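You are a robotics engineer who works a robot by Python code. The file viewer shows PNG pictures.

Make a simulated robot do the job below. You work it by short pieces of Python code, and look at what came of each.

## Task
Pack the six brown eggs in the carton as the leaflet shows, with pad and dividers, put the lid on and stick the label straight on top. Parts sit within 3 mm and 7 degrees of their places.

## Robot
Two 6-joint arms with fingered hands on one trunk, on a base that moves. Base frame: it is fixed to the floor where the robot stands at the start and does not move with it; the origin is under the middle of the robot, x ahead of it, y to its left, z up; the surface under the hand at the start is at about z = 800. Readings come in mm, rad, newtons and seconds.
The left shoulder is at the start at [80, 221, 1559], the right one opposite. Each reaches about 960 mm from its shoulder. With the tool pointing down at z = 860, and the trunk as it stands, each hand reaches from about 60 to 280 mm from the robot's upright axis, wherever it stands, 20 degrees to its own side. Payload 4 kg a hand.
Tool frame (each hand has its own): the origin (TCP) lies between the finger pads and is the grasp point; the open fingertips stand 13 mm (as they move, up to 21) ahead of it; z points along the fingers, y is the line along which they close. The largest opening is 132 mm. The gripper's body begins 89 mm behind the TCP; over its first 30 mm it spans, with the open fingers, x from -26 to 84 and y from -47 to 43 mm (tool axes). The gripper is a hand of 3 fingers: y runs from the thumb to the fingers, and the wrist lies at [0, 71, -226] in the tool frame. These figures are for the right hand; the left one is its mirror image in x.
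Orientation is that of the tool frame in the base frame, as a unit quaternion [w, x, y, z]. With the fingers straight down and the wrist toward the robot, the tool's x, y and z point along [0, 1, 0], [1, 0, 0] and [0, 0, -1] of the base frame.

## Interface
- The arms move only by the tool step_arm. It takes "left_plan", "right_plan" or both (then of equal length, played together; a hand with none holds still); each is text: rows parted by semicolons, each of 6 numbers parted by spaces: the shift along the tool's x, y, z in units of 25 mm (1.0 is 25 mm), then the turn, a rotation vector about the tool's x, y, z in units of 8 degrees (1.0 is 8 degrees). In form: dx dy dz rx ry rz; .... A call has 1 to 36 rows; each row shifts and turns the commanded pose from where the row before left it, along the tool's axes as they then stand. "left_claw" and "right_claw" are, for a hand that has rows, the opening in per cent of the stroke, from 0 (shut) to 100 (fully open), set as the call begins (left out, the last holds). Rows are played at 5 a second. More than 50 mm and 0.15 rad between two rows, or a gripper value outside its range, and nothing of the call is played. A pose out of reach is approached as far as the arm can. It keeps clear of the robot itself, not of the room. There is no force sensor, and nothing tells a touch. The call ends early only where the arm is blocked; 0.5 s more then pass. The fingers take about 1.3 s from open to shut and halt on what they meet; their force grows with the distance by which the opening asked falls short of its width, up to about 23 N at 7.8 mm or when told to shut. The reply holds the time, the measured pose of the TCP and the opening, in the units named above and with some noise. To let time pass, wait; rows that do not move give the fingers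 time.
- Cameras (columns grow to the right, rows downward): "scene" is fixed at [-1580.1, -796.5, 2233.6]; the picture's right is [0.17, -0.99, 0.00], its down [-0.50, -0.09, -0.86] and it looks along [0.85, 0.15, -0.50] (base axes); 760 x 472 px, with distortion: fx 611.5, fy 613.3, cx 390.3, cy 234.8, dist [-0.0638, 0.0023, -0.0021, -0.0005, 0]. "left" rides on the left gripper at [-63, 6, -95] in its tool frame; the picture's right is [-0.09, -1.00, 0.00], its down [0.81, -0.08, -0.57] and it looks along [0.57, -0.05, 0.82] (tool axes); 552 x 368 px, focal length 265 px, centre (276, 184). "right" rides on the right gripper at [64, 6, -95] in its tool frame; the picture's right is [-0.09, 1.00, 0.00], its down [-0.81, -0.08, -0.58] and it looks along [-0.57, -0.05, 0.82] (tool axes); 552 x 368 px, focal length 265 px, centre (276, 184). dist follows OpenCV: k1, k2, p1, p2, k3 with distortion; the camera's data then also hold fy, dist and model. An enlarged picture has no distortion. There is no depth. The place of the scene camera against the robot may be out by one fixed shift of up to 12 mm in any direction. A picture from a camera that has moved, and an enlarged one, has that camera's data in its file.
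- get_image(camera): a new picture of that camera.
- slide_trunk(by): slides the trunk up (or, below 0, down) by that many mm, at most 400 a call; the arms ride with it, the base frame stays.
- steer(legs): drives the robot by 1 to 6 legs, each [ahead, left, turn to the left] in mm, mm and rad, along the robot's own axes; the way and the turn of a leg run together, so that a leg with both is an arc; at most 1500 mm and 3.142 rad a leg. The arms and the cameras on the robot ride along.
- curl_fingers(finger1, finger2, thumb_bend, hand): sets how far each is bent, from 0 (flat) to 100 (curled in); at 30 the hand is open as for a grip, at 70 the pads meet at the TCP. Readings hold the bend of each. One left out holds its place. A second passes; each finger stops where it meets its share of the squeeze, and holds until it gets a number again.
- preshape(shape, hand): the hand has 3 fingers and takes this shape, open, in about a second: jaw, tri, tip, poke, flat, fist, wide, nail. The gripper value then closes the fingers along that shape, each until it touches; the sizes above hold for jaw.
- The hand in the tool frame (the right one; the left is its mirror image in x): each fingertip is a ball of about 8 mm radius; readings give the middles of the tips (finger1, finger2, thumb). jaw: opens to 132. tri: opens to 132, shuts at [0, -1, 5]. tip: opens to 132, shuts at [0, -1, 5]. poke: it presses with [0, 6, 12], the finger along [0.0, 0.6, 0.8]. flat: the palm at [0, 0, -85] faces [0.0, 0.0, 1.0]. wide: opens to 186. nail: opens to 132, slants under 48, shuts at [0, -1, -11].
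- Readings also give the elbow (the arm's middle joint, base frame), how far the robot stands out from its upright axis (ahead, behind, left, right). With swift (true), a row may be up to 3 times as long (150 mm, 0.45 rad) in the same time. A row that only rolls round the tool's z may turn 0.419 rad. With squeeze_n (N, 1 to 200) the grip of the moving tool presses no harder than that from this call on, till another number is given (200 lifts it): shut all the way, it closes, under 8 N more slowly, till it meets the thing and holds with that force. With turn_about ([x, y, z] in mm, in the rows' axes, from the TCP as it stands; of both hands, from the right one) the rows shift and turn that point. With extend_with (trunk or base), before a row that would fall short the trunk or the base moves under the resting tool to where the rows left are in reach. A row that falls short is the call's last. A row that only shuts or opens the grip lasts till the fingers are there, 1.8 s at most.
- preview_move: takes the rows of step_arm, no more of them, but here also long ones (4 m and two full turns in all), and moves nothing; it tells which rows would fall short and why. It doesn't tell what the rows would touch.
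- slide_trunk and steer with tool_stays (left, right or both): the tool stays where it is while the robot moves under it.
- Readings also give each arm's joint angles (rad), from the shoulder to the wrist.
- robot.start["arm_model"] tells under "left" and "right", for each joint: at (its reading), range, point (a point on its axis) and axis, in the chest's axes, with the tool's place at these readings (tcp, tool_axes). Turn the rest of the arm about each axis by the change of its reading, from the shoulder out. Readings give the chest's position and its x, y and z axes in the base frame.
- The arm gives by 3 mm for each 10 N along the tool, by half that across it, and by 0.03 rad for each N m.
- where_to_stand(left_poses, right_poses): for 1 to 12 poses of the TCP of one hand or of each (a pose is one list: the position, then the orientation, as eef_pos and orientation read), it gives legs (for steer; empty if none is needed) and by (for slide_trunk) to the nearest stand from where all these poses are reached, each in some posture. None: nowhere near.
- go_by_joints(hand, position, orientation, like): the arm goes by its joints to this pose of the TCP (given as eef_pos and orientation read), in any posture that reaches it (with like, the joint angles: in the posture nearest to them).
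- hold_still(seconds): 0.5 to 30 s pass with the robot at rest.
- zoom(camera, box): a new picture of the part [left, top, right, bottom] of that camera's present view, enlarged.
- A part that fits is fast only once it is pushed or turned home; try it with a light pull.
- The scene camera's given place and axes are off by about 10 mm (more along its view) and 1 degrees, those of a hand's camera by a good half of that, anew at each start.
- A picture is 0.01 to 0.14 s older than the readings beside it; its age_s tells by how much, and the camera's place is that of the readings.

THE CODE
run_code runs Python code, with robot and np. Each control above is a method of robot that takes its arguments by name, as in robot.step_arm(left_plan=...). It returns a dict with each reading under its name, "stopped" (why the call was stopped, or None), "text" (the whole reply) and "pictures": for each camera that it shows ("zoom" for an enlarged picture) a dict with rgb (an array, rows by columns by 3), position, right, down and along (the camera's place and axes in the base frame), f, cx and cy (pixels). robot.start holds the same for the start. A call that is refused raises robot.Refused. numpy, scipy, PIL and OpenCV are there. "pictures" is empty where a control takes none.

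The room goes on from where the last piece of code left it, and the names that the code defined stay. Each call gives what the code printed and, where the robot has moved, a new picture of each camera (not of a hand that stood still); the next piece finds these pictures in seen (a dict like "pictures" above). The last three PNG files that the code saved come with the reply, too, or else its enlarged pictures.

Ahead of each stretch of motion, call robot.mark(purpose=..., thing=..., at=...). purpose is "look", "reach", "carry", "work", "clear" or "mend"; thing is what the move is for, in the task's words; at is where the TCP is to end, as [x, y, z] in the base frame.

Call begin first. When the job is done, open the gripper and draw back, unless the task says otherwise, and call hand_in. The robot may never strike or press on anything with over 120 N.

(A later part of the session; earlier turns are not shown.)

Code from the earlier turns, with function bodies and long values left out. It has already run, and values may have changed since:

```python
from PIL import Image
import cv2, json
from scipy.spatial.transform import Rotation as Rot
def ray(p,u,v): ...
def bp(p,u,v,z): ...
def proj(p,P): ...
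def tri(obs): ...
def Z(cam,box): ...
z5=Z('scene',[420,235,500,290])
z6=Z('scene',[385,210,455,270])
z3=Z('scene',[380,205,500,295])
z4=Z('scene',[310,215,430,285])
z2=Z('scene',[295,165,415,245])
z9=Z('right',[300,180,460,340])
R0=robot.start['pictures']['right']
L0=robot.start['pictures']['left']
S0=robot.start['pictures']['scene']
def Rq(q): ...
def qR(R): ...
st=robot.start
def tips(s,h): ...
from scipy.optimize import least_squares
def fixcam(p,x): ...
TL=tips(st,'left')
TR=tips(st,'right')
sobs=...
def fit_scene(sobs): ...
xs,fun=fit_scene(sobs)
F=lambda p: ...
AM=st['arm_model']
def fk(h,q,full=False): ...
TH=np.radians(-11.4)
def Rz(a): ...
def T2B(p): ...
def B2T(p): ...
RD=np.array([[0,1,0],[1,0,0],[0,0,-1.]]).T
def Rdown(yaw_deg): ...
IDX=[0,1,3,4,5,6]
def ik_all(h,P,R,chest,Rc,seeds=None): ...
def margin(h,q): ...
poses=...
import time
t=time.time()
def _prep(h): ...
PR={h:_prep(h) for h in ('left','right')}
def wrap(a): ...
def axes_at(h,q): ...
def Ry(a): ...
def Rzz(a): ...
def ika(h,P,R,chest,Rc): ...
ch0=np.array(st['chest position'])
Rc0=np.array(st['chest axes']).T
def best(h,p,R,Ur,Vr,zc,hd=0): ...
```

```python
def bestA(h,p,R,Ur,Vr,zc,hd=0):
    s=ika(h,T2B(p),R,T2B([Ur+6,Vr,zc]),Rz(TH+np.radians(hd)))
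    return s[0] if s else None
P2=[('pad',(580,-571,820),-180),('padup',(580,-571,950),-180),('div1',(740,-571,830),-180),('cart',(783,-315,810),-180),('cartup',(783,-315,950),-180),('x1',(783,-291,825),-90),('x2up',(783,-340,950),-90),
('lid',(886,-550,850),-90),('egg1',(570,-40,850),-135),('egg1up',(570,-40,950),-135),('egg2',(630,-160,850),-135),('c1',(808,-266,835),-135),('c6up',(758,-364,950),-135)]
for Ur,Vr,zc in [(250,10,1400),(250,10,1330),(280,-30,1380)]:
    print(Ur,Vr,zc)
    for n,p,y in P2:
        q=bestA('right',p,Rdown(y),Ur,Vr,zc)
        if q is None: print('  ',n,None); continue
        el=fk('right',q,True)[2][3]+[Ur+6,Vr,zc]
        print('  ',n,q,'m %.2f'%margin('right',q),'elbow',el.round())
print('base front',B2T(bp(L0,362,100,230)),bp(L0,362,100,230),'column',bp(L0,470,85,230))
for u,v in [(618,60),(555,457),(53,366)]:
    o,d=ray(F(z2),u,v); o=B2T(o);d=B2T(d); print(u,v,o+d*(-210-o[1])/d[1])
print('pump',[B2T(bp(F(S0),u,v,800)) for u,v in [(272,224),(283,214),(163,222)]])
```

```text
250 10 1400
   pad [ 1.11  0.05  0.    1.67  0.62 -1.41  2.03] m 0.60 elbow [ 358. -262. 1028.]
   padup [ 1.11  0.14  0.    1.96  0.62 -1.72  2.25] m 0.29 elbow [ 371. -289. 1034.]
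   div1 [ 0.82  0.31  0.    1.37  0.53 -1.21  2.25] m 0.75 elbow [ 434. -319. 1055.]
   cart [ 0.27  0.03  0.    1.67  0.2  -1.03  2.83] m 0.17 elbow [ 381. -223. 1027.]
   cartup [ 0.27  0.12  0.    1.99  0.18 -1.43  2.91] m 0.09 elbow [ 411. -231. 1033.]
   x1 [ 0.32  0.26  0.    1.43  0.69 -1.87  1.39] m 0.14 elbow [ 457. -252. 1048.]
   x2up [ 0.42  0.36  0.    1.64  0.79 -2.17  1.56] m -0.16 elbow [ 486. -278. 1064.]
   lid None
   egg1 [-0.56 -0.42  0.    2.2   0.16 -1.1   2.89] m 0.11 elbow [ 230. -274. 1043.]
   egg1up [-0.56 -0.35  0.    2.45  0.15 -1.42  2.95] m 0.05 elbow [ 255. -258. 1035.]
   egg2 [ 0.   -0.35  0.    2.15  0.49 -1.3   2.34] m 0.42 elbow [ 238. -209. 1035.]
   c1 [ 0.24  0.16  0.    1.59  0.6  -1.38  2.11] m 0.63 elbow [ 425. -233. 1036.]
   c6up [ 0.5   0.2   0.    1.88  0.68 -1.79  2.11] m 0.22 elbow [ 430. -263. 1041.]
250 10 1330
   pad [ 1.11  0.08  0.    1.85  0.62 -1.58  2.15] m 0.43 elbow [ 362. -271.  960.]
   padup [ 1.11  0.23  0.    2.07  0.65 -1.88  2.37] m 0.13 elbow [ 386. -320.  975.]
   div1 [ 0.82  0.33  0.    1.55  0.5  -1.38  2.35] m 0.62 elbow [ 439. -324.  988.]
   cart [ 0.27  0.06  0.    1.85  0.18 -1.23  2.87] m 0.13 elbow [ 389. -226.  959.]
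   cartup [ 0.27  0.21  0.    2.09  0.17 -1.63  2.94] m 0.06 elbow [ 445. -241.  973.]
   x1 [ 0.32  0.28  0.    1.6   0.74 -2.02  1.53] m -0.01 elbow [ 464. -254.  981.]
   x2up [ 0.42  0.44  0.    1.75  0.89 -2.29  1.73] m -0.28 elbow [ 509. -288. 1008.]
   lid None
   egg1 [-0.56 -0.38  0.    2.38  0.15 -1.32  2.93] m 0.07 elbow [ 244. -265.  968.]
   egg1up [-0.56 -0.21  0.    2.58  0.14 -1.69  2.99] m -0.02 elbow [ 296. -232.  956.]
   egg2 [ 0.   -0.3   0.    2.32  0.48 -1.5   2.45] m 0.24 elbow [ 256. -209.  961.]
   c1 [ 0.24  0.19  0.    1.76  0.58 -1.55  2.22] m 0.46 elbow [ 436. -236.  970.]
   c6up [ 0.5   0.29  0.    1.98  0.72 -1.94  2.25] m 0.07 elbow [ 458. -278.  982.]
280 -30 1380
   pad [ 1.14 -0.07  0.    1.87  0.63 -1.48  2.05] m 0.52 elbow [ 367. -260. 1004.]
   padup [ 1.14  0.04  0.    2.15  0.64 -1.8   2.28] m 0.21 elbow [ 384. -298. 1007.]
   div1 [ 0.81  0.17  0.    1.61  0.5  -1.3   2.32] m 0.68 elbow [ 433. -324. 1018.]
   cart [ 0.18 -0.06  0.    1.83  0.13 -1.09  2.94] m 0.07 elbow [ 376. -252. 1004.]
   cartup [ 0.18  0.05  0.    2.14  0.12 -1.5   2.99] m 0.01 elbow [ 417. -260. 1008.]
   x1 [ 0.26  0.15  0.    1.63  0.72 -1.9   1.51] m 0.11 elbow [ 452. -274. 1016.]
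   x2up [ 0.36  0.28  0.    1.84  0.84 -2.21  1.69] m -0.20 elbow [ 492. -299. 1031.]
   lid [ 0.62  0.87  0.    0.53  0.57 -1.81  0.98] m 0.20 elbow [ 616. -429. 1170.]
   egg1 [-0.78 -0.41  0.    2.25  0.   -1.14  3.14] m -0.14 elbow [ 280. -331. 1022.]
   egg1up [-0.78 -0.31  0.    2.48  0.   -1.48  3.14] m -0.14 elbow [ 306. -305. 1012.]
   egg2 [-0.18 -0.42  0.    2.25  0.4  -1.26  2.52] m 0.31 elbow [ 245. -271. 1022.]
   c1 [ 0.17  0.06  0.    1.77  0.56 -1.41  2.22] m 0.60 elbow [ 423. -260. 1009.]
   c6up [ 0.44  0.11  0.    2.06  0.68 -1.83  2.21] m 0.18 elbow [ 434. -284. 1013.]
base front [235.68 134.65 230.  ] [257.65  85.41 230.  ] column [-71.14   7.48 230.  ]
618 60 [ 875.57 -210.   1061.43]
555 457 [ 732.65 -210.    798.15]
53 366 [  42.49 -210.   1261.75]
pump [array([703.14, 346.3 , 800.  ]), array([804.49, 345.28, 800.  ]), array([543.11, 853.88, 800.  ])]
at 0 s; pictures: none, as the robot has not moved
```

```python
from scipy.spatial.transform import Slerp
CUR={'s':st}
CMD={h:[np.array(st[h+'_eef_pos'],float),Rq(st[h+'_orientation'])] for h in ('left','right')}
def dense(P0,R0_,wps,blend=40):
    Ps=[np.array(P0,float)]+[np.array(w[0],float) for w in wps]; Rs=[R0_]+[w[1] for w in wps]
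    pts=[];rots=[]
    for i in range(len(Ps)-1):
        rv=Rot.from_matrix(Rs[i+1]@Rs[i].T).as_rotvec()
        n=max(2,int(np.linalg.norm(Ps[i+1]-Ps[i])/1.0),int(np.linalg.norm(rv)/0.003))
        for t in np.arange(n)/n:
            pts.append(Ps[i]+(Ps[i+1]-Ps[i])*t); rots.append((Rot.from_rotvec(rv*t)*Rot.from_matrix(Rs[i])).as_quat())
    pts.append(Ps[-1]);rots.append(Rot.from_matrix(Rs[-1]).as_quat())
    pts=np.array(pts);rots=np.array(rots)
    for i in range(1,len(rots)):
        if rots[i]@rots[i-1]<0: rots[i]*=-1
    if blend and len(wps)>1:
        N=len(pts);a=np.c_[pts,rots];cs=np.r_[np.zeros((1,7)),np.cumsum(a,0)]
        i=np.arange(N);k=np.minimum(np.minimum(i,N-1-i),int(blend))
        a=(cs[i+k+1]-cs[i-k])/(2*k+1)[:,None];pts=a[:,:3];rots=a[:,3:]
    return pts,Rot.from_quat(rots)
def timed(pts,rots,v=42,w=0.135,n=None,vend=None,endlen=30):
    dp=np.linalg.norm(np.diff(pts,axis=0),axis=1); da=(rots[:-1].inv()*rots[1:]).magnitude()
    vv=np.full(len(dp),float(v))
    if vend:
        rem=np.cumsum(dp[::-1])[::-1]; vv=np.minimum(vv,vend+np.maximum(0,rem-endlen)*0.6)
    c=np.maximum(np.maximum(dp/vv,da/w),1e-9); s=np.r_[0,np.cumsum(c)];L=s[-1]
    def prof(n): 
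        k=np.arange(n); return np.minimum(1,np.minimum(k+1,n-k)/2.5)
    m=1
    while prof(m).sum()<L: m+=1
    if n: m=max(m,n)
    p=prof(m); ss=np.cumsum(p)/p.sum()*L; idx=np.interp(ss,s,np.arange(len(s)))
    P=np.array([np.interp(idx,np.arange(len(s)),pts[:,j]) for j in range(3)]).T
    Rr=Slerp(np.arange(len(s)),rots)(np.clip(idx,0,len(s)-1)).as_matrix()
    return list(zip(P,Rr))
def rows_of(P,R,seq):
    out=[]
    for p,r in seq:
        d=R.T@(p-P)/25; a=np.degrees(Rot.from_matrix(R.T@r).as_rotvec())/8
        out.append(' '.join('%.4f'%x for x in np.r_[d,a])); P,R=p,r
    return out
def plan(h,wps,blend=40,**k):
    pts,rots=dense(CMD[h][0],CMD[h][1],wps,blend); return timed(pts,rots,**k)
def check(h,seq,verbose=False,dz=0):
    s=CUR['s'];ch=np.array(s['chest position'])+[0,0,dz];Rc=np.array(s['chest axes']).T;qp=np.array(s[h+'_joint angles']);mm=9;mj=0
    for p,r in seq:
        so=ika(h,p,r,ch,Rc)
        if not so: print('unreachable',B2T(p)); return
        q=min(so,key=lambda x:np.abs(x-qp).sum()); mj=max(mj,np.abs(q-qp).max());qp=q;mm=min(mm,margin(h,q))
        if verbose: print(B2T(p).round(),q,'%.2f'%margin(h,q))
    print(h,len(seq),'rows; min margin %.2f max step %.2f end q'%(mm,mj),qp)
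def W(u,v,z,yaw): return (T2B([u,v,z]),Rdown(yaw))
def report(r,hs=('right',)):
    CUR['s']=r
    for h in hs:
        P=np.array(r[h+'_eef_pos']);R=Rq(r[h+'_orientation'])
        print(h,'T',B2T(P),'err',B2T(P-CMD[h][0]),'rot err deg',np.degrees(B2T(Rot.from_matrix(R@CMD[h][1].T).as_rotvec())),'w',r[h+'_gripper_width'],'q',r[h+'_joint angles'])
    print('t',r['time_s'],'stopped',r['stopped'],'chest z',r['chest position'][2])
def play(right=None,left=None,quiet=False,**k):
    seqs={h:s for h,s in (('right',right),('left',left)) if s}
    rows={h:rows_of(CMD[h][0],CMD[h][1],s) for h,s in seqs.items()}
    n=len(next(iter(rows.values()))); assert n<=36,n
    r=robot.step_arm(**{h+'_plan':'; '.join(x) for h,x in rows.items()},**k)
    for h,s in seqs.items(): CMD[h]=[s[-1][0].copy(),s[-1][1].copy()]
    CUR['s']=r
    if not quiet or r['stopped']: report(r,tuple(seqs))
    if r['stopped']: print(r['text'])
    return r
def prev(h,seq):
    r=robot.preview_move(**{h+'_plan':'; '.join(rows_of(CMD[h][0],CMD[h][1],seq))}); print(r['text'])
sr=plan('right',[W(590,-230,1000,-40),W(545,-350,1070,-120),W(540,-385,1090,-165)])
sl=plan('left',[W(500,150,1050,-40),W(350,260,1120,-85)],n=len(sr))
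check('right',sr,True);check('left',sl,True)
prev('right',sr);prev('left',sl)
```

```text
[ 629. -106.  946.] [ 0.02  0.67  0.    0.66  0.03 -2.03  0.04] -0.02
[ 625. -121.  952.] [ 0.06  0.62  0.    0.77  0.08 -2.09  0.11] -0.08
[ 618. -141.  961.] [ 0.1   0.57  0.    0.89  0.14 -2.14  0.22] -0.14
[ 612. -160.  969.] [ 0.15  0.52  0.    0.99  0.21 -2.18  0.33] -0.18
[ 606. -179.  978.] [ 0.2   0.49  0.    1.08  0.28 -2.21  0.44] -0.20
[ 600. -199.  986.] [ 0.26  0.45  0.    1.15  0.35 -2.23  0.55] -0.22
[ 594. -218.  995.] [ 0.31  0.42  0.    1.22  0.41 -2.24  0.67] -0.23
[ 589. -234. 1002.] [ 0.35  0.4   0.    1.29  0.47 -2.23  0.78] -0.23
[ 584. -246. 1009.] [ 0.39  0.37  0.    1.34  0.54 -2.22  0.9 ] -0.21
[ 580. -257. 1016.] [ 0.43  0.35  0.    1.39  0.59 -2.19  1.02] -0.18
[ 576. -268. 1022.] [ 0.46  0.33  0.    1.44  0.64 -2.16  1.14] -0.15
[ 571. -280. 1029.] [ 0.5   0.31  0.    1.49  0.68 -2.13  1.25] -0.12
[ 567. -291. 1035.] [ 0.53  0.29  0.    1.54  0.71 -2.09  1.35] -0.08
[ 563. -302. 1042.] [ 0.57  0.27  0.    1.59  0.73 -2.05  1.45] -0.04
[ 559. -313. 1049.] [ 0.6   0.25  0.    1.63  0.74 -2.    1.55] 0.00
[ 554. -325. 1055.] [ 0.63  0.23  0.    1.68  0.75 -1.96  1.65] 0.05
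[ 550. -336. 1062.] [ 0.66  0.22  0.    1.72  0.75 -1.91  1.74] 0.10
[ 546. -347. 1068.] [ 0.69  0.2   0.    1.76  0.74 -1.86  1.83] 0.14
[ 544. -354. 1073.] [ 0.7   0.18  0.    1.79  0.72 -1.81  1.93] 0.20
[ 544. -360. 1076.] [ 0.71  0.17  0.    1.82  0.69 -1.75  2.03] 0.26
[ 543. -366. 1079.] [ 0.72  0.16  0.    1.85  0.65 -1.69  2.12] 0.32
[ 542. -372. 1083.] [ 0.72  0.14  0.    1.88  0.6  -1.63  2.23] 0.38
[ 541. -378. 1086.] [ 0.72  0.13  0.    1.9   0.55 -1.58  2.33] 0.43
[ 540. -383. 1089.] [ 0.72  0.12  0.    1.92  0.5  -1.54  2.42] 0.47
[ 540. -385. 1090.] [ 0.72  0.12  0.    1.93  0.48 -1.52  2.46] 0.48
right 25 rows; min margin -0.23 max step 0.12 end q [ 0.72  0.12  0.    1.93  0.48 -1.52  2.46]
[ 566.   19. 1006.] [-0.52  0.85  0.    0.5   0.33 -1.97  0.53] 0.03
[ 562.   28. 1009.] [-0.52  0.81  0.    0.6   0.3  -2.04  0.48] -0.03
[ 557.   39. 1013.] [-0.51  0.76  0.    0.7   0.26 -2.11  0.41] -0.11
[ 551.   49. 1016.] [-0.5   0.72  0.    0.78  0.21 -2.17  0.33] -0.17
[ 546.   60. 1020.] [-0.5   0.69  0.    0.86  0.16 -2.23  0.25] -0.22
[ 540.   71. 1024.] [-0.49  0.65  0.    0.93  0.1  -2.27  0.15] -0.27
[ 535.   82. 1027.] [-0.49  0.62  0.    0.99  0.03 -2.31  0.05] -0.31
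[ 529.   93. 1031.] [-0.48  0.59  0.    1.06 -0.04 -2.35 -0.05] -0.34
[ 524.  104. 1034.] [-0.47  0.56  0.    1.12 -0.11 -2.37 -0.17] -0.36
[ 518.  114. 1038.] [-0.47  0.53  0.    1.18 -0.19 -2.39 -0.29] -0.38
[ 513.  125. 1042.] [-0.46  0.5   0.    1.24 -0.26 -2.4  -0.41] -0.39
[ 507.  136. 1045.] [-0.45  0.47  0.    1.29 -0.34 -2.4  -0.53] -0.40
[ 499.  147. 1050.] [-0.44  0.44  0.    1.36 -0.42 -2.41 -0.66] -0.40
[ 489.  157. 1055.] [-0.44  0.4   0.    1.44 -0.49 -2.41 -0.78] -0.40
[ 476.  167. 1061.] [-0.43  0.35  0.    1.52 -0.56 -2.4  -0.91] -0.40
[ 463.  177. 1067.] [-0.43  0.31  0.    1.61 -0.63 -2.4  -1.03] -0.39
[ 449.  187. 1074.] [-0.42  0.26  0.    1.69 -0.69 -2.38 -1.15] -0.38
[ 435.  198. 1080.] [-0.41  0.22  0.    1.77 -0.74 -2.36 -1.26] -0.36
[ 421.  208. 1087.] [-0.41  0.18  0.    1.85 -0.78 -2.34 -1.37] -0.33
[ 408.  218. 1093.] [-0.4   0.13  0.    1.93 -0.81 -2.31 -1.47] -0.30
[ 394.  228. 1099.] [-0.38  0.09  0.    2.   -0.83 -2.28 -1.57] -0.27
[ 380.  238. 1106.] [-0.37  0.05  0.    2.07 -0.85 -2.24 -1.66] -0.23
[ 366.  248. 1112.] [-0.35  0.01  0.    2.14 -0.86 -2.2  -1.75] -0.20
[ 355.  256. 1117.] [-0.34 -0.03  0.    2.19 -0.85 -2.17 -1.82] -0.16
[ 350.  260. 1120.] [-0.33 -0.04  0.    2.22 -0.85 -2.15 -1.85] -0.15
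left 25 rows; min margin -0.40 max step 0.13 end q [-0.33 -0.04  0.    2.22 -0.85 -2.15 -1.85]
right hand would fall short: row 1, 2, 3, 4, 5, 6, 7, 9 (row 1: joint 5 at its end (1 is at the shoulder); short by 7.0 mm and 0.035 rad; another posture of the arm reaches the last pose; with extend_with the robot looks for a place from which the rows are in reach)
right fingertips at the last pose, as now bent (base frame): [[378.0, -500.0, 1087.0], [377.0, -476.0, 1087.0], [526.0, -479.0, 1088.0]]
left hand would fall short: row 2, 3, 4, 5, 6, 7, 8, 9, 10, 11, 12, 13, 14, 15, 16, 17, 18, 19, 20, 21, 22, 23, 24, 25 (row 2: joint 5 at its end (1 is at the shoulder); short by 8.0 mm and 0.035 rad; no clear posture reaches the last pose from here; it does with the base -71.0 mm ahead and -71.0 to the left; it does with the tool turned by [-0.035, -0.262, 0.0] rad about the base axes; with extend_with the robot looks for a place from which the rows are in reach)
left fingertips at the last pose, as now bent (base frame): [[371.0, 116.0, 1114.0], [395.0, 113.0, 1114.0], [400.0, 262.0, 1115.0]]
at 0 s; pictures: scene
```

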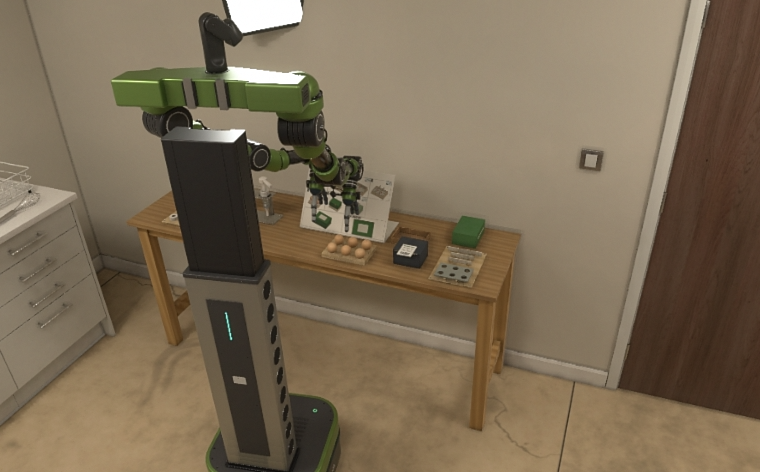

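```python
def chest():
    s=CUR['s']; return np.array(s['chest position']),np.array(s['chest axes']).T
def iknear(h,P,R,qp):
    so=ika(h,P,R,*chest()); return min(so,key=lambda x:np.abs(x-qp).sum())
def plan_joint(h,wps,**k):
    ch,Rc=chest(); q=iknear(h,CMD[h][0],CMD[h][1],np.array(CUR['s'][h+'_joint angles'])); qs=[q]
    for p,r in wps: qs.append(iknear(h,p,r,qs[-1]))
    qs=np.array(qs); t=np.linspace(0,len(qs)-1,150*(len(qs)-1)+1)
    Q=np.array([np.interp(t,np.arange(len(qs)),qs[:,j]) for j in range(7)]).T
    N=len(Q);cs=np.r_[np.zeros((1,7)),np.cumsum(Q,0)];i=np.arange(N);kk=np.minimum(np.minimum(i,N-1-i),40);Q=(cs[i+kk+1]-cs[i-kk])/(2*kk+1)[:,None]
    Ps=[];Rs=[]
    for q in Q:
        p,r=fk(h,q);Ps.append(ch+Rc@p);Rs.append(Rc@r)
    Ps=np.array(Ps);Rs=Rot.from_matrix(np.array(Rs));a=np.linspace(0,1,N)[:,None]
    Ps=Ps+(1-a)*(CMD[h][0]-Ps[0])+a*(wps[-1][0]-Ps[-1])
    e0=(Rot.from_matrix(CMD[h][1])*Rs[0].inv()).as_rotvec();e1=(Rot.from_matrix(wps[-1][1])*Rs[-1].inv()).as_rotvec()
    Rs=Rot.from_rotvec((1-a)*e0+a*e1)*Rs
    return timed(Ps,Rs,**k)
def Rpitch(yaw,pitch):  # fingers swung forward (towards tool +y) by pitch degrees
    return Rdown(yaw)@Rot.from_rotvec([-np.radians(pitch),0,0]).as_matrix()
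print(B2T(Rpitch(0,45)[:,2]))
sr=plan_joint('right',[W(540,-385,1090,-165)])
sl=plan_joint('left',[(T2B([380,230,1110]),Rpitch(0,50))],n=len(sr))
check('right',sr,True);check('left',sl,True)
r=robot.preview_move(right_plan='; '.join(rows_of(*CMD['right'],sr)),left_plan='; '.join(rows_of(*CMD['left'],sl)));print(r['text'])
```

```text
[ 0.71 -0.   -0.71]
[ 637. -105.  942.] [ 0.01  0.7   0.    0.61  0.01 -1.99  0.04] 0.02
[ 646. -120.  943.] [ 0.04  0.68  0.    0.65  0.02 -1.97  0.12] 0.04
[ 656. -139.  944.] [ 0.07  0.65  0.    0.71  0.04 -1.95  0.22] 0.06
[ 664. -158.  947.] [ 0.1   0.63  0.    0.76  0.06 -1.93  0.32] 0.08
[ 670. -178.  950.] [ 0.12  0.61  0.    0.82  0.08 -1.91  0.42] 0.09
[ 674. -198.  954.] [ 0.15  0.58  0.    0.87  0.1  -1.89  0.52] 0.11
[ 676. -217.  959.] [ 0.18  0.56  0.    0.93  0.12 -1.88  0.62] 0.13
[ 676. -236.  964.] [ 0.21  0.54  0.    0.98  0.14 -1.86  0.72] 0.15
[ 675. -254.  969.] [ 0.24  0.51  0.    1.03  0.16 -1.84  0.82] 0.17
[ 672. -272.  975.] [ 0.27  0.49  0.    1.09  0.18 -1.82  0.92] 0.19
[ 667. -288.  981.] [ 0.3   0.46  0.    1.14  0.2  -1.8   1.02] 0.21
[ 661. -304.  987.] [ 0.33  0.44  0.    1.2   0.22 -1.78  1.12] 0.23
[ 654. -318.  993.] [ 0.36  0.42  0.    1.25  0.24 -1.76  1.22] 0.25
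[ 645. -331.  999.] [ 0.39  0.39  0.    1.31  0.25 -1.74  1.32] 0.27
[ 636. -343. 1005.] [ 0.42  0.37  0.    1.36  0.27 -1.72  1.42] 0.28
[ 627. -353. 1012.] [ 0.45  0.35  0.    1.41  0.29 -1.7   1.52] 0.30
[ 617. -362. 1018.] [ 0.48  0.32  0.    1.47  0.31 -1.68  1.62] 0.32
[ 606. -370. 1025.] [ 0.5   0.3   0.    1.52  0.33 -1.66  1.72] 0.34
[ 596. -376. 1032.] [ 0.53  0.27  0.    1.58  0.35 -1.65  1.82] 0.36
[ 586. -380. 1040.] [ 0.56  0.25  0.    1.64  0.37 -1.63  1.92] 0.38
[ 576. -384. 1048.] [ 0.59  0.23  0.    1.69  0.39 -1.61  2.02] 0.40
[ 567. -386. 1057.] [ 0.62  0.2   0.    1.75  0.41 -1.59  2.13] 0.42
[ 558. -387. 1066.] [ 0.66  0.18  0.    1.8   0.43 -1.57  2.23] 0.44
[ 549. -386. 1076.] [ 0.69  0.15  0.    1.86  0.45 -1.55  2.34] 0.46
[ 543. -386. 1085.] [ 0.71  0.13  0.    1.91  0.47 -1.53  2.42] 0.48
[ 540. -385. 1090.] [ 0.72  0.12  0.    1.93  0.48 -1.52  2.46] 0.48
right 26 rows; min margin 0.02 max step 0.10 end q [ 0.72  0.12  0.    1.93  0.48 -1.52  2.46]
[ 570.   19. 1000.] [-0.52  0.86  0.    0.48  0.34 -1.93  0.54] 0.08
[573.  27. 991.] [-0.51  0.81  0.    0.56  0.33 -1.93  0.51] 0.08
[575.  39. 981.] [-0.49  0.74  0.    0.67  0.31 -1.92  0.49] 0.08
[575.  51. 973.] [-0.47  0.67  0.    0.77  0.29 -1.92  0.46] 0.09
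[573.  64. 967.] [-0.45  0.6   0.    0.88  0.27 -1.91  0.43] 0.10
[570.  77. 963.] [-0.44  0.53  0.    0.98  0.25 -1.91  0.4 ] 0.10
[564.  90. 960.] [-0.42  0.46  0.    1.09  0.23 -1.9   0.37] 0.11
[557. 104. 960.] [-0.4   0.39  0.    1.2   0.21 -1.9   0.34] 0.11
[548. 117. 962.] [-0.39  0.32  0.    1.3   0.19 -1.89  0.31] 0.12
[538. 129. 966.] [-0.37  0.26  0.    1.4   0.18 -1.89  0.28] 0.12
[528. 140. 971.] [-0.35  0.2   0.    1.49  0.16 -1.88  0.26] 0.12
[518. 150. 978.] [-0.34  0.14  0.    1.58  0.14 -1.88  0.24] 0.13
[507. 159. 985.] [-0.33  0.09  0.    1.66  0.13 -1.87  0.21] 0.13
[496. 167. 993.] [-0.32  0.04  0.    1.73  0.12 -1.87  0.19] 0.14
[ 485.  175. 1002.] [-0.3  -0.    0.    1.81  0.1  -1.87  0.17] 0.14
[ 475.  182. 1011.] [-0.29 -0.05  0.    1.88  0.09 -1.86  0.15] 0.14
[ 464.  189. 1020.] [-0.28 -0.09  0.    1.94  0.08 -1.86  0.14] 0.15
[ 453.  195. 1030.] [-0.27 -0.13  0.    2.    0.07 -1.86  0.12] 0.15
[ 443.  201. 1040.] [-0.26 -0.17  0.    2.06  0.06 -1.85  0.1 ] 0.15
[ 432.  207. 1051.] [-0.25 -0.21  0.    2.12  0.05 -1.85  0.09] 0.16
[ 422.  212. 1062.] [-0.24 -0.25  0.    2.18  0.04 -1.85  0.07] 0.16
[ 412.  217. 1073.] [-0.24 -0.28  0.    2.24  0.03 -1.85  0.05] 0.16
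[ 402.  221. 1084.] [-0.23 -0.32  0.    2.29  0.02 -1.84  0.04] 0.16
[ 392.  225. 1096.] [-0.22 -0.35  0.    2.34  0.01 -1.84  0.03] 0.17
[ 384.  228. 1105.] [-0.21 -0.38  0.    2.38  0.   -1.84  0.01] 0.17
[ 380.  230. 1110.] [-0.21 -0.39  0.    2.4  -0.   -1.84  0.01] 0.16
left 26 rows; min margin 0.08 max step 0.11 end q [-0.21 -0.39  0.    2.4  -0.   -1.84  0.01]
every row is in reach
left fingertips at the last pose, as now bent (base frame): [[463.0, 131.0, 1163.0], [468.0, 154.0, 1163.0], [371.0, 161.0, 1050.0]]
right fingertips at the last pose, as now bent (base frame): [[378.0, -500.0, 1087.0], [377.0, -476.0, 1087.0], [526.0, -479.0, 1088.0]]
at 0 s; pictures: scene
```

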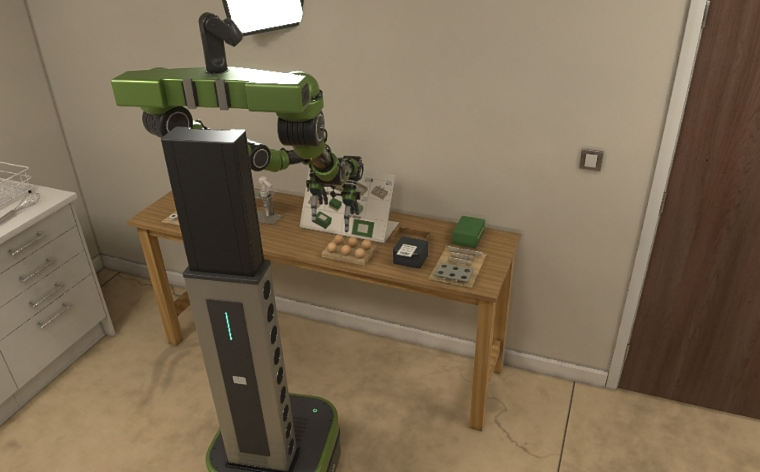

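```python
sl=plan_joint('left',[(T2B([380,230,1110]),Rpitch(-55,45))],n=len(sr))
check('left',sl); print(len(sl),len(sr), min(p[2] for p,_ in sl))
r=robot.preview_move(right_plan='; '.join(rows_of(*CMD['right'],sr)),left_plan='; '.join(rows_of(*CMD['left'],sl)));print(r['text'])
if 'every row' in r['text']:
    robot.mark(purpose='reach',thing='pad',at=list(map(float,sr[-1][0])))
    r=play(right=sr,left=sl)
    zl=Z('scene',[295,165,405,245])
```

```text
left 26 rows; min margin -0.06 max step 0.08 end q [ 0.1  -0.15  0.    2.25  0.1  -2.06 -1.21]
26 26 991.0073229956172
left hand would fall short: row 17, 21, 24 (row 17: joint 5 at its end (1 is at the shoulder); short by 12.0 mm and 0.035 rad; no clear posture reaches the last pose from here; it does with the base 100.0 mm ahead and 0.0 to the left; it does with the tool turned by [0.07, -0.175, 0.192] rad about the base axes; with extend_with the robot looks for a place from which the rows are in reach)
left fingertips at the last pose, as now bent (base frame): [[426.0, 97.0, 1158.0], [448.0, 106.0, 1158.0], [395.0, 198.0, 1053.0]]
right fingertips at the last pose, as now bent (base frame): [[378.0, -500.0, 1087.0], [377.0, -476.0, 1087.0], [526.0, -479.0, 1088.0]]
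at 0 s; pictures: scene
```

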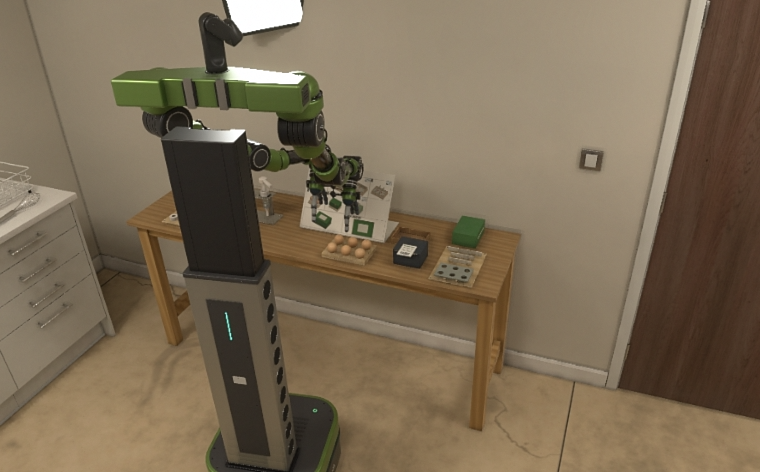

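```python
sl=plan_joint('left',[(T2B([380,230,1110]),Rpitch(-50,60))],n=len(sr))
check('left',sl); print(len(sl),len(sr), min(p[2] for p,_ in sl))
r=robot.preview_move(right_plan='; '.join(rows_of(*CMD['right'],sr)),left_plan='; '.join(rows_of(*CMD['left'],sl)));print(r['text'])
if 'every row' in r['text']:
    robot.mark(purpose='reach',thing='pad',at=list(map(float,sr[-1][0])))
    r=play(right=sr,left=sl)
    zl=Z('scene',[295,165,405,245])
```

```text
left 26 rows; min margin 0.07 max step 0.08 end q [ 0.26 -0.26  0.    2.23  0.36 -1.87 -1.21]
26 26 977.9842886824524
every row is in reach
left fingertips at the last pose, as now bent (base frame): [[424.0, 111.0, 1171.0], [445.0, 122.0, 1171.0], [399.0, 182.0, 1043.0]]
right fingertips at the last pose, as now bent (base frame): [[378.0, -500.0, 1087.0], [377.0, -476.0, 1087.0], [526.0, -479.0, 1088.0]]
right T [ 536.91 -385.58 1090.9 ] err [-3.09 -0.58  0.9 ] rot err deg [-0.16 -0.04 -0.04] w 131.8 q [0.726, 0.113, 0.0, 1.944, 0.475, -1.527, 2.461]
left T [ 375.16  232.44 1108.7 ] err [-4.84  2.44 -1.3 ] rot err deg [-0.1   0.3  -0.02] w 131.7 q [0.281, -0.267, 0.0, 2.236, 0.356, -1.874, -1.227]
t 6.5 stopped None chest z 1558.6
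at 7 s; pictures: scene, right, left, 027_zoom.png
```

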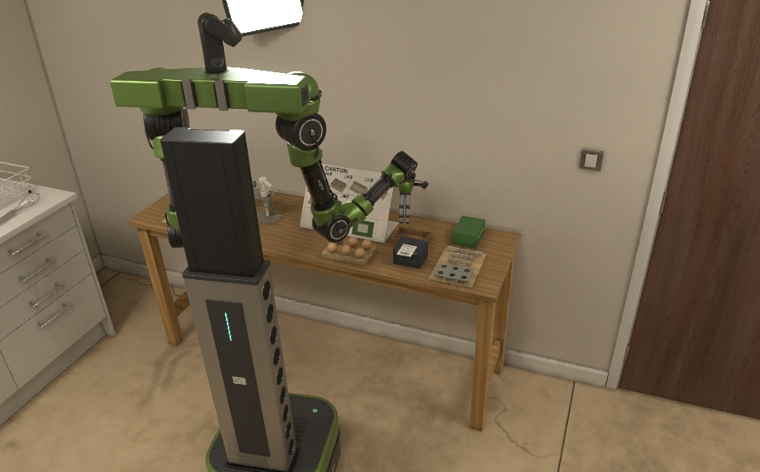

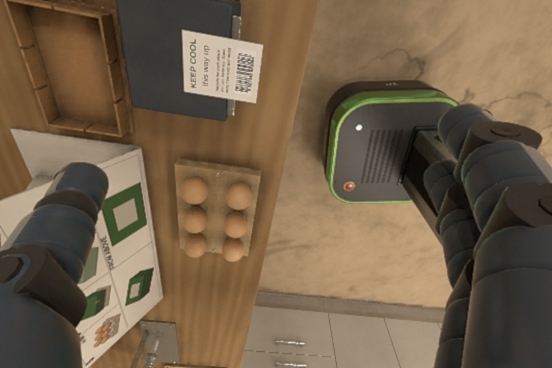

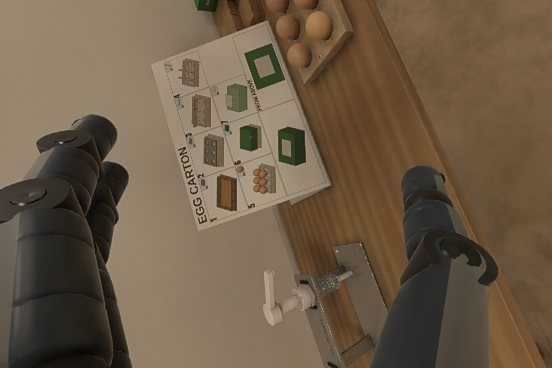

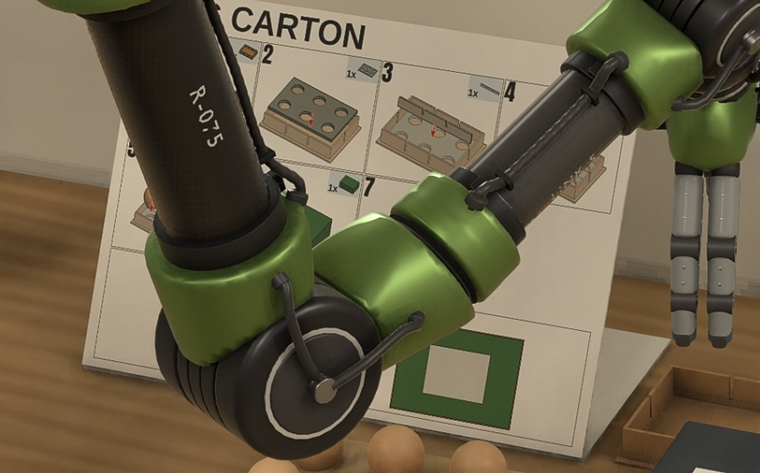

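```python
V1={k:dict(v) for k,v in seen.items()}; ST1=CUR['s']
def mosaic(cam,box,nx,ny):
    # stitch zooms into one high-resolution pinhole picture
    l,t,r_,b=box; tiles=[]
    for j in range(ny):
        for i in range(nx):
            bx=[l+(r_-l)*i/nx,t+(b-t)*j/ny,l+(r_-l)*(i+1)/nx,t+(b-t)*(j+1)/ny]
            tiles.append(Z(cam,[int(np.floor(bx[0])),int(np.floor(bx[1])),int(np.ceil(bx[2])),int(np.ceil(bx[3]))]))
    f=min(x['f'] for x in tiles)
    ex=[[(-.5-x['cx'])*f/x['f'],(-.5-x['cy'])*f/x['f'],(x['rgb'].shape[1]-.5-x['cx'])*f/x['f'],(x['rgb'].shape[0]-.5-x['cy'])*f/x['f']] for x in tiles]
    ex=np.array(ex);x0,y0=ex[:,0].min(),ex[:,1].min();w,h_=int(ex[:,2].max()-x0),int(ex[:,3].max()-y0)
    img=np.zeros((h_,w,3),np.uint8);cx,cy=-x0,-y0
    for x in tiles:
        s=f/x['f'];M=np.array([[s,0,cx-x['cx']*s],[0,s,cy-x['cy']*s]])
        a=cv2.warpAffine(x['rgb'],M,(w,h_),flags=cv2.INTER_LINEAR,borderMode=cv2.BORDER_REPLICATE);m=cv2.warpAffine(np.ones(x['rgb'].shape[:2],np.uint8),M,(w,h_),flags=cv2.INTER_NEAREST)
        img[m>0]=a[m>0]
    o={k:np.mean([x[k] for x in tiles],0) for k in ('position','right','down','along')}
    o.update(rgb=img,f=f,cx=cx,cy=cy); return o
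def save(p,name,rot=0):
    im=Image.fromarray(p['rgb'] if isinstance(p,dict) else p)
    if rot: im=im.rotate(rot,expand=True,resample=Image.BICUBIC)
    im.save(name+'.png')
m=mosaic('left',[148,15,332,235],2,4); save(m,'leaf',-105)
mR1=mosaic('right',[0,0,276,276],3,4); save(mR1,'r1'); print(mR1['rgb'].shape,mR1['f'])
```

```text
(1471, 1502, 3) 1411.9
at 7 s; pictures: leaf.png, r1.png
```

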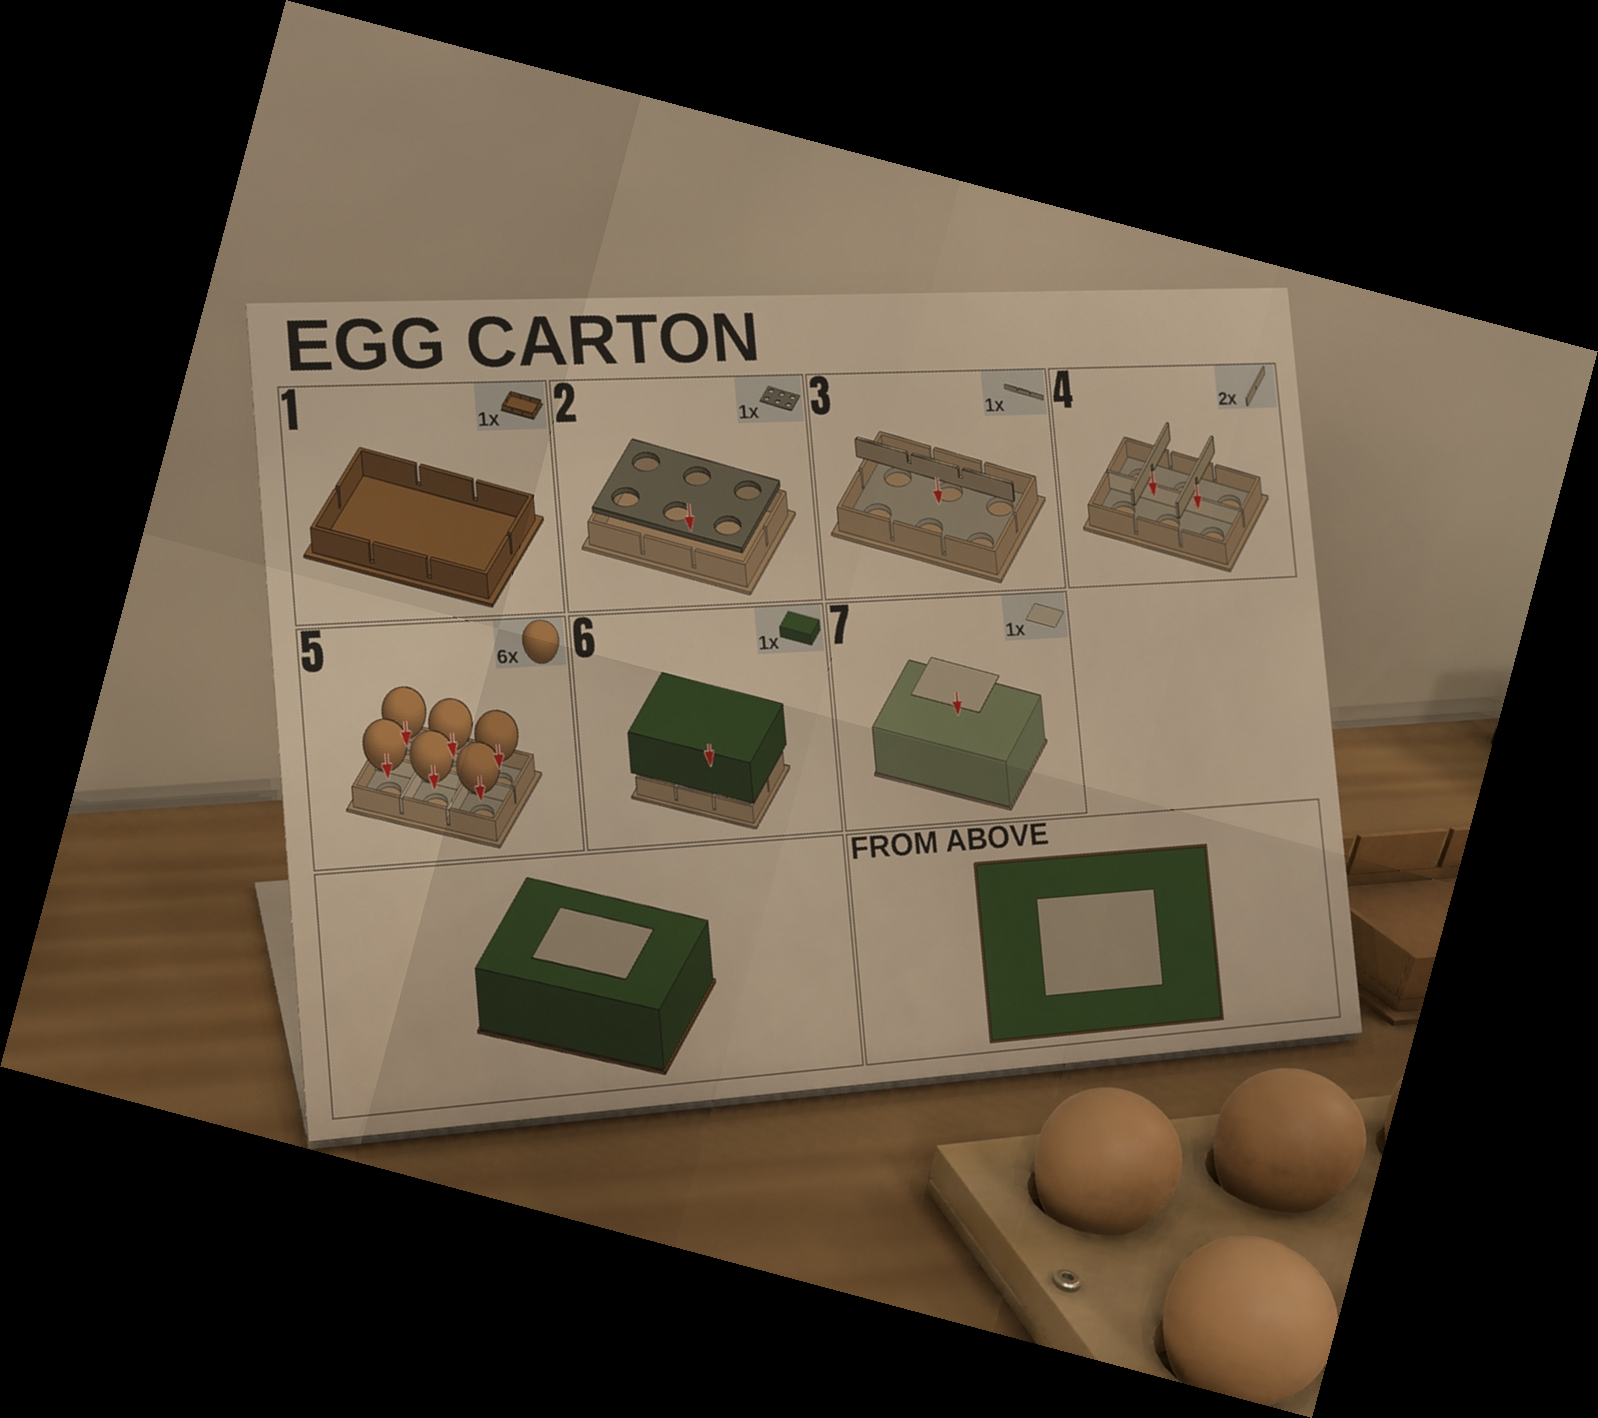

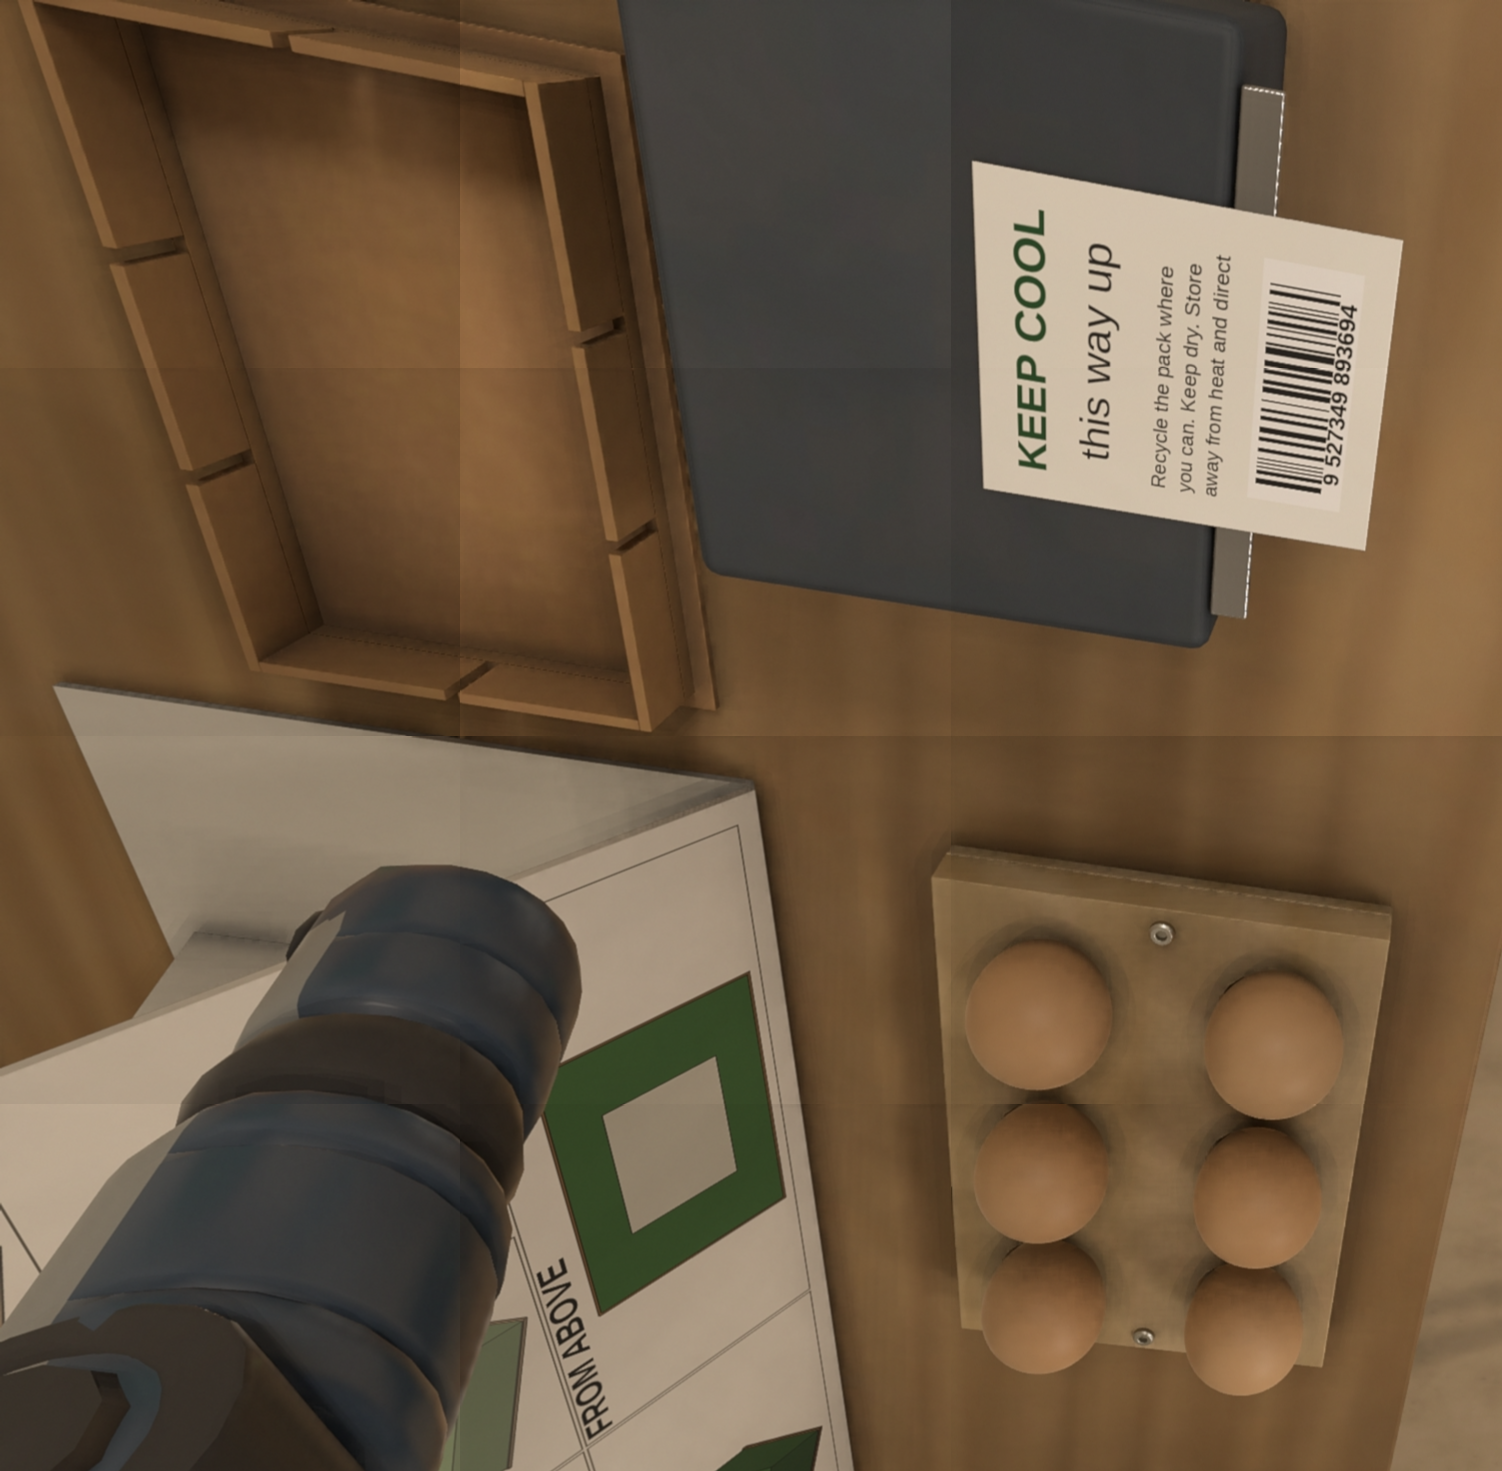

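```python
mL1=m
def sync(r,hs=('left','right')):
    CUR['s']=r
    for h in hs: CMD[h]=[np.array(r[h+'_eef_pos'],float),Rq(r[h+'_orientation'])]
sobs+= [(zl,tips(ST1,'right')[0],(684,339)),(zl,tips(ST1,'right')[1],(719,340))] if proj(F(zl),tips(ST1,'right')[0])[0]<proj(F(zl),tips(ST1,'right')[1])[0] else [(zl,tips(ST1,'right')[1],(684,339)),(zl,tips(ST1,'right')[0],(719,340))]
print([proj(F(zl),t) for t in tips(ST1,'right')])
robot.mark(purpose='reach',thing='pad',at=list(map(float,T2B([703,-474,1090]))))
r=robot.steer(legs=[[250,-15,-0.199]])
print(r['text']); sync(r); report(r,('left','right')); print('robot T',B2T([*r['robot x, y, heading'][:2],0]))
```

```text
[array([722.38, 337.2 ]), array([683.06, 335.58]), array([723.01, 223.72])]
time_s: 9.4
left_eef_pos: [684.1, 30.2, 1110.0]
left_orientation: [0.494, 0.856, 0.132, 0.075]
left_gripper_width: 131.7
left_shape: jaw
left_bend: [30.0, 30.0, 30.0]
left_fingertips: [[-12.3, 73.8, 5.4], [11.9, 74.0, 5.3], [-0.5, -74.5, 4.3]]
left_joint angles: [0.279, -0.271, 0.0, 2.238, 0.358, -1.871, -1.227]
left_elbow: [308.4, 158.4, 1187.5]
right_eef_pos: [598.2, -599.6, 1091.1]
right_orientation: [0.0, -0.659, 0.752, -0.001]
right_gripper_width: 131.8
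right_shape: jaw
right_bend: [30.0, 30.0, 30.0]
right_fingertips: [[12.1, 74.1, 4.8], [-12.8, 74.4, 4.5], [-0.3, -75.1, 4.2]]
right_joint angles: [0.728, 0.113, 0.0, 1.946, 0.476, -1.529, 2.459]
right_elbow: [336.5, -337.1, 1192.0]
trunk travel left (down, up): [-811.0, 29.0]
robot x, y, heading: [250.3, -38.3, -0.195]
stands out: [537.0, 290.0, 349.0, 573.0]
chest position: [250.9, -39.9, 1558.3]
chest axes: [[0.9811, -0.1937, -0.0008], [0.1937, 0.9811, 0.0005], [0.0007, -0.0006, 1.0]]
left T [ 664.63  164.82 1110.  ] err [0. 0. 0.] rot err deg [0. 0. 0.] w 131.7 q [0.279, -0.271, 0.0, 2.238, 0.358, -1.871, -1.227]
right T [ 704.91 -469.53 1091.1 ] err [0. 0. 0.] rot err deg [0. 0. 0.] w 131.8 q [0.728, 0.113, 0.0, 1.946, 0.476, -1.529, 2.459]
t 9.4 stopped None chest z 1558.3
robot T [252.93  11.93   0.  ]
at 9 s; pictures: scene, right, left
```

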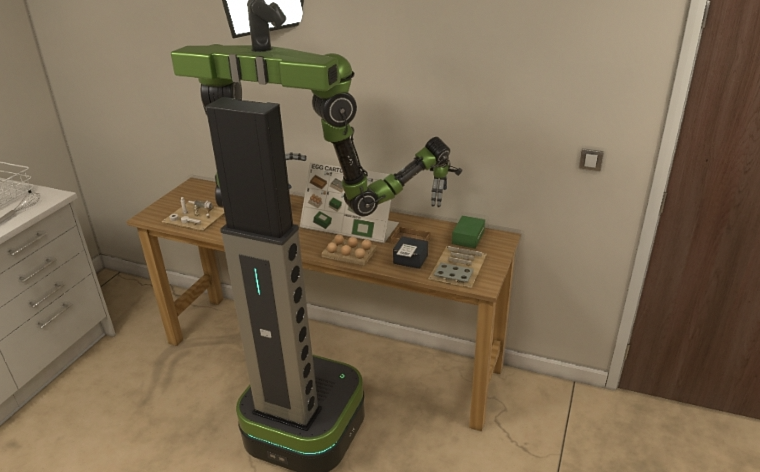

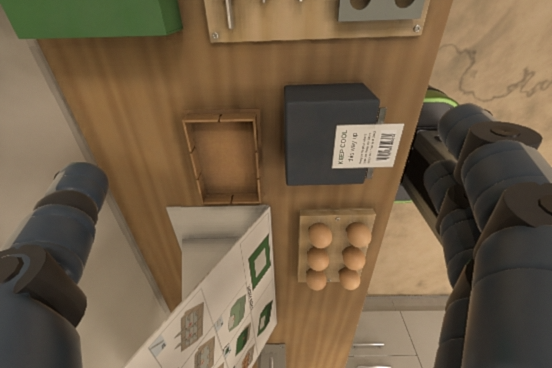

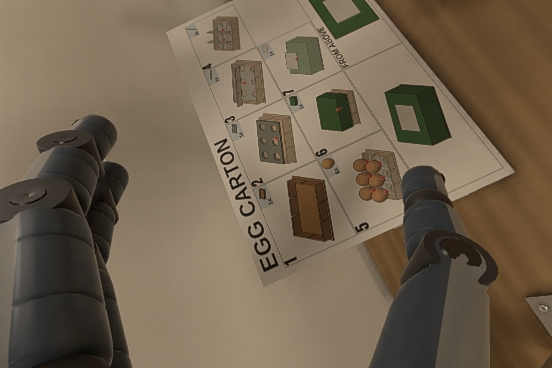

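```python
V2={k:dict(v) for k,v in seen.items()}; ST2=CUR['s']
mR2=mosaic('right',[150,0,426,307],3,5); save(mR2,'r2'); print(mR2['rgb'].shape,mR2['f'])
zs2=Z('scene',[400,160,490,230]); save(zs2,'zs2')
robot.mark(purpose='reach',thing='pad',at=list(map(float,T2B([705,-470,990]))))
r=robot.slide_trunk(by=-100); sync(r); report(r,('left','right')); ST3=r
mR3=mosaic('right',[120,0,488,307],4,5); save(mR3,'r3'); print(mR3['rgb'].shape,mR3['f'])
```

```text
(1793, 1626, 3) 1546.4
left T [ 665.16  165.74 1011.4 ] err [0. 0. 0.] rot err deg [0. 0. 0.] w 131.7 q [0.281, -0.271, 0.0, 2.232, 0.356, -1.866, -1.23]
right T [ 705.25 -468.65  990.3 ] err [0. 0. 0.] rot err deg [0. 0. 0.] w 131.8 q [0.73, 0.11, 0.0, 1.943, 0.476, -1.524, 2.457]
t 11.3 stopped None chest z 1461.9
(1793, 2164, 3) 1546.4
at 11 s; pictures: scene, right, left, r2.png, zs2.png
```

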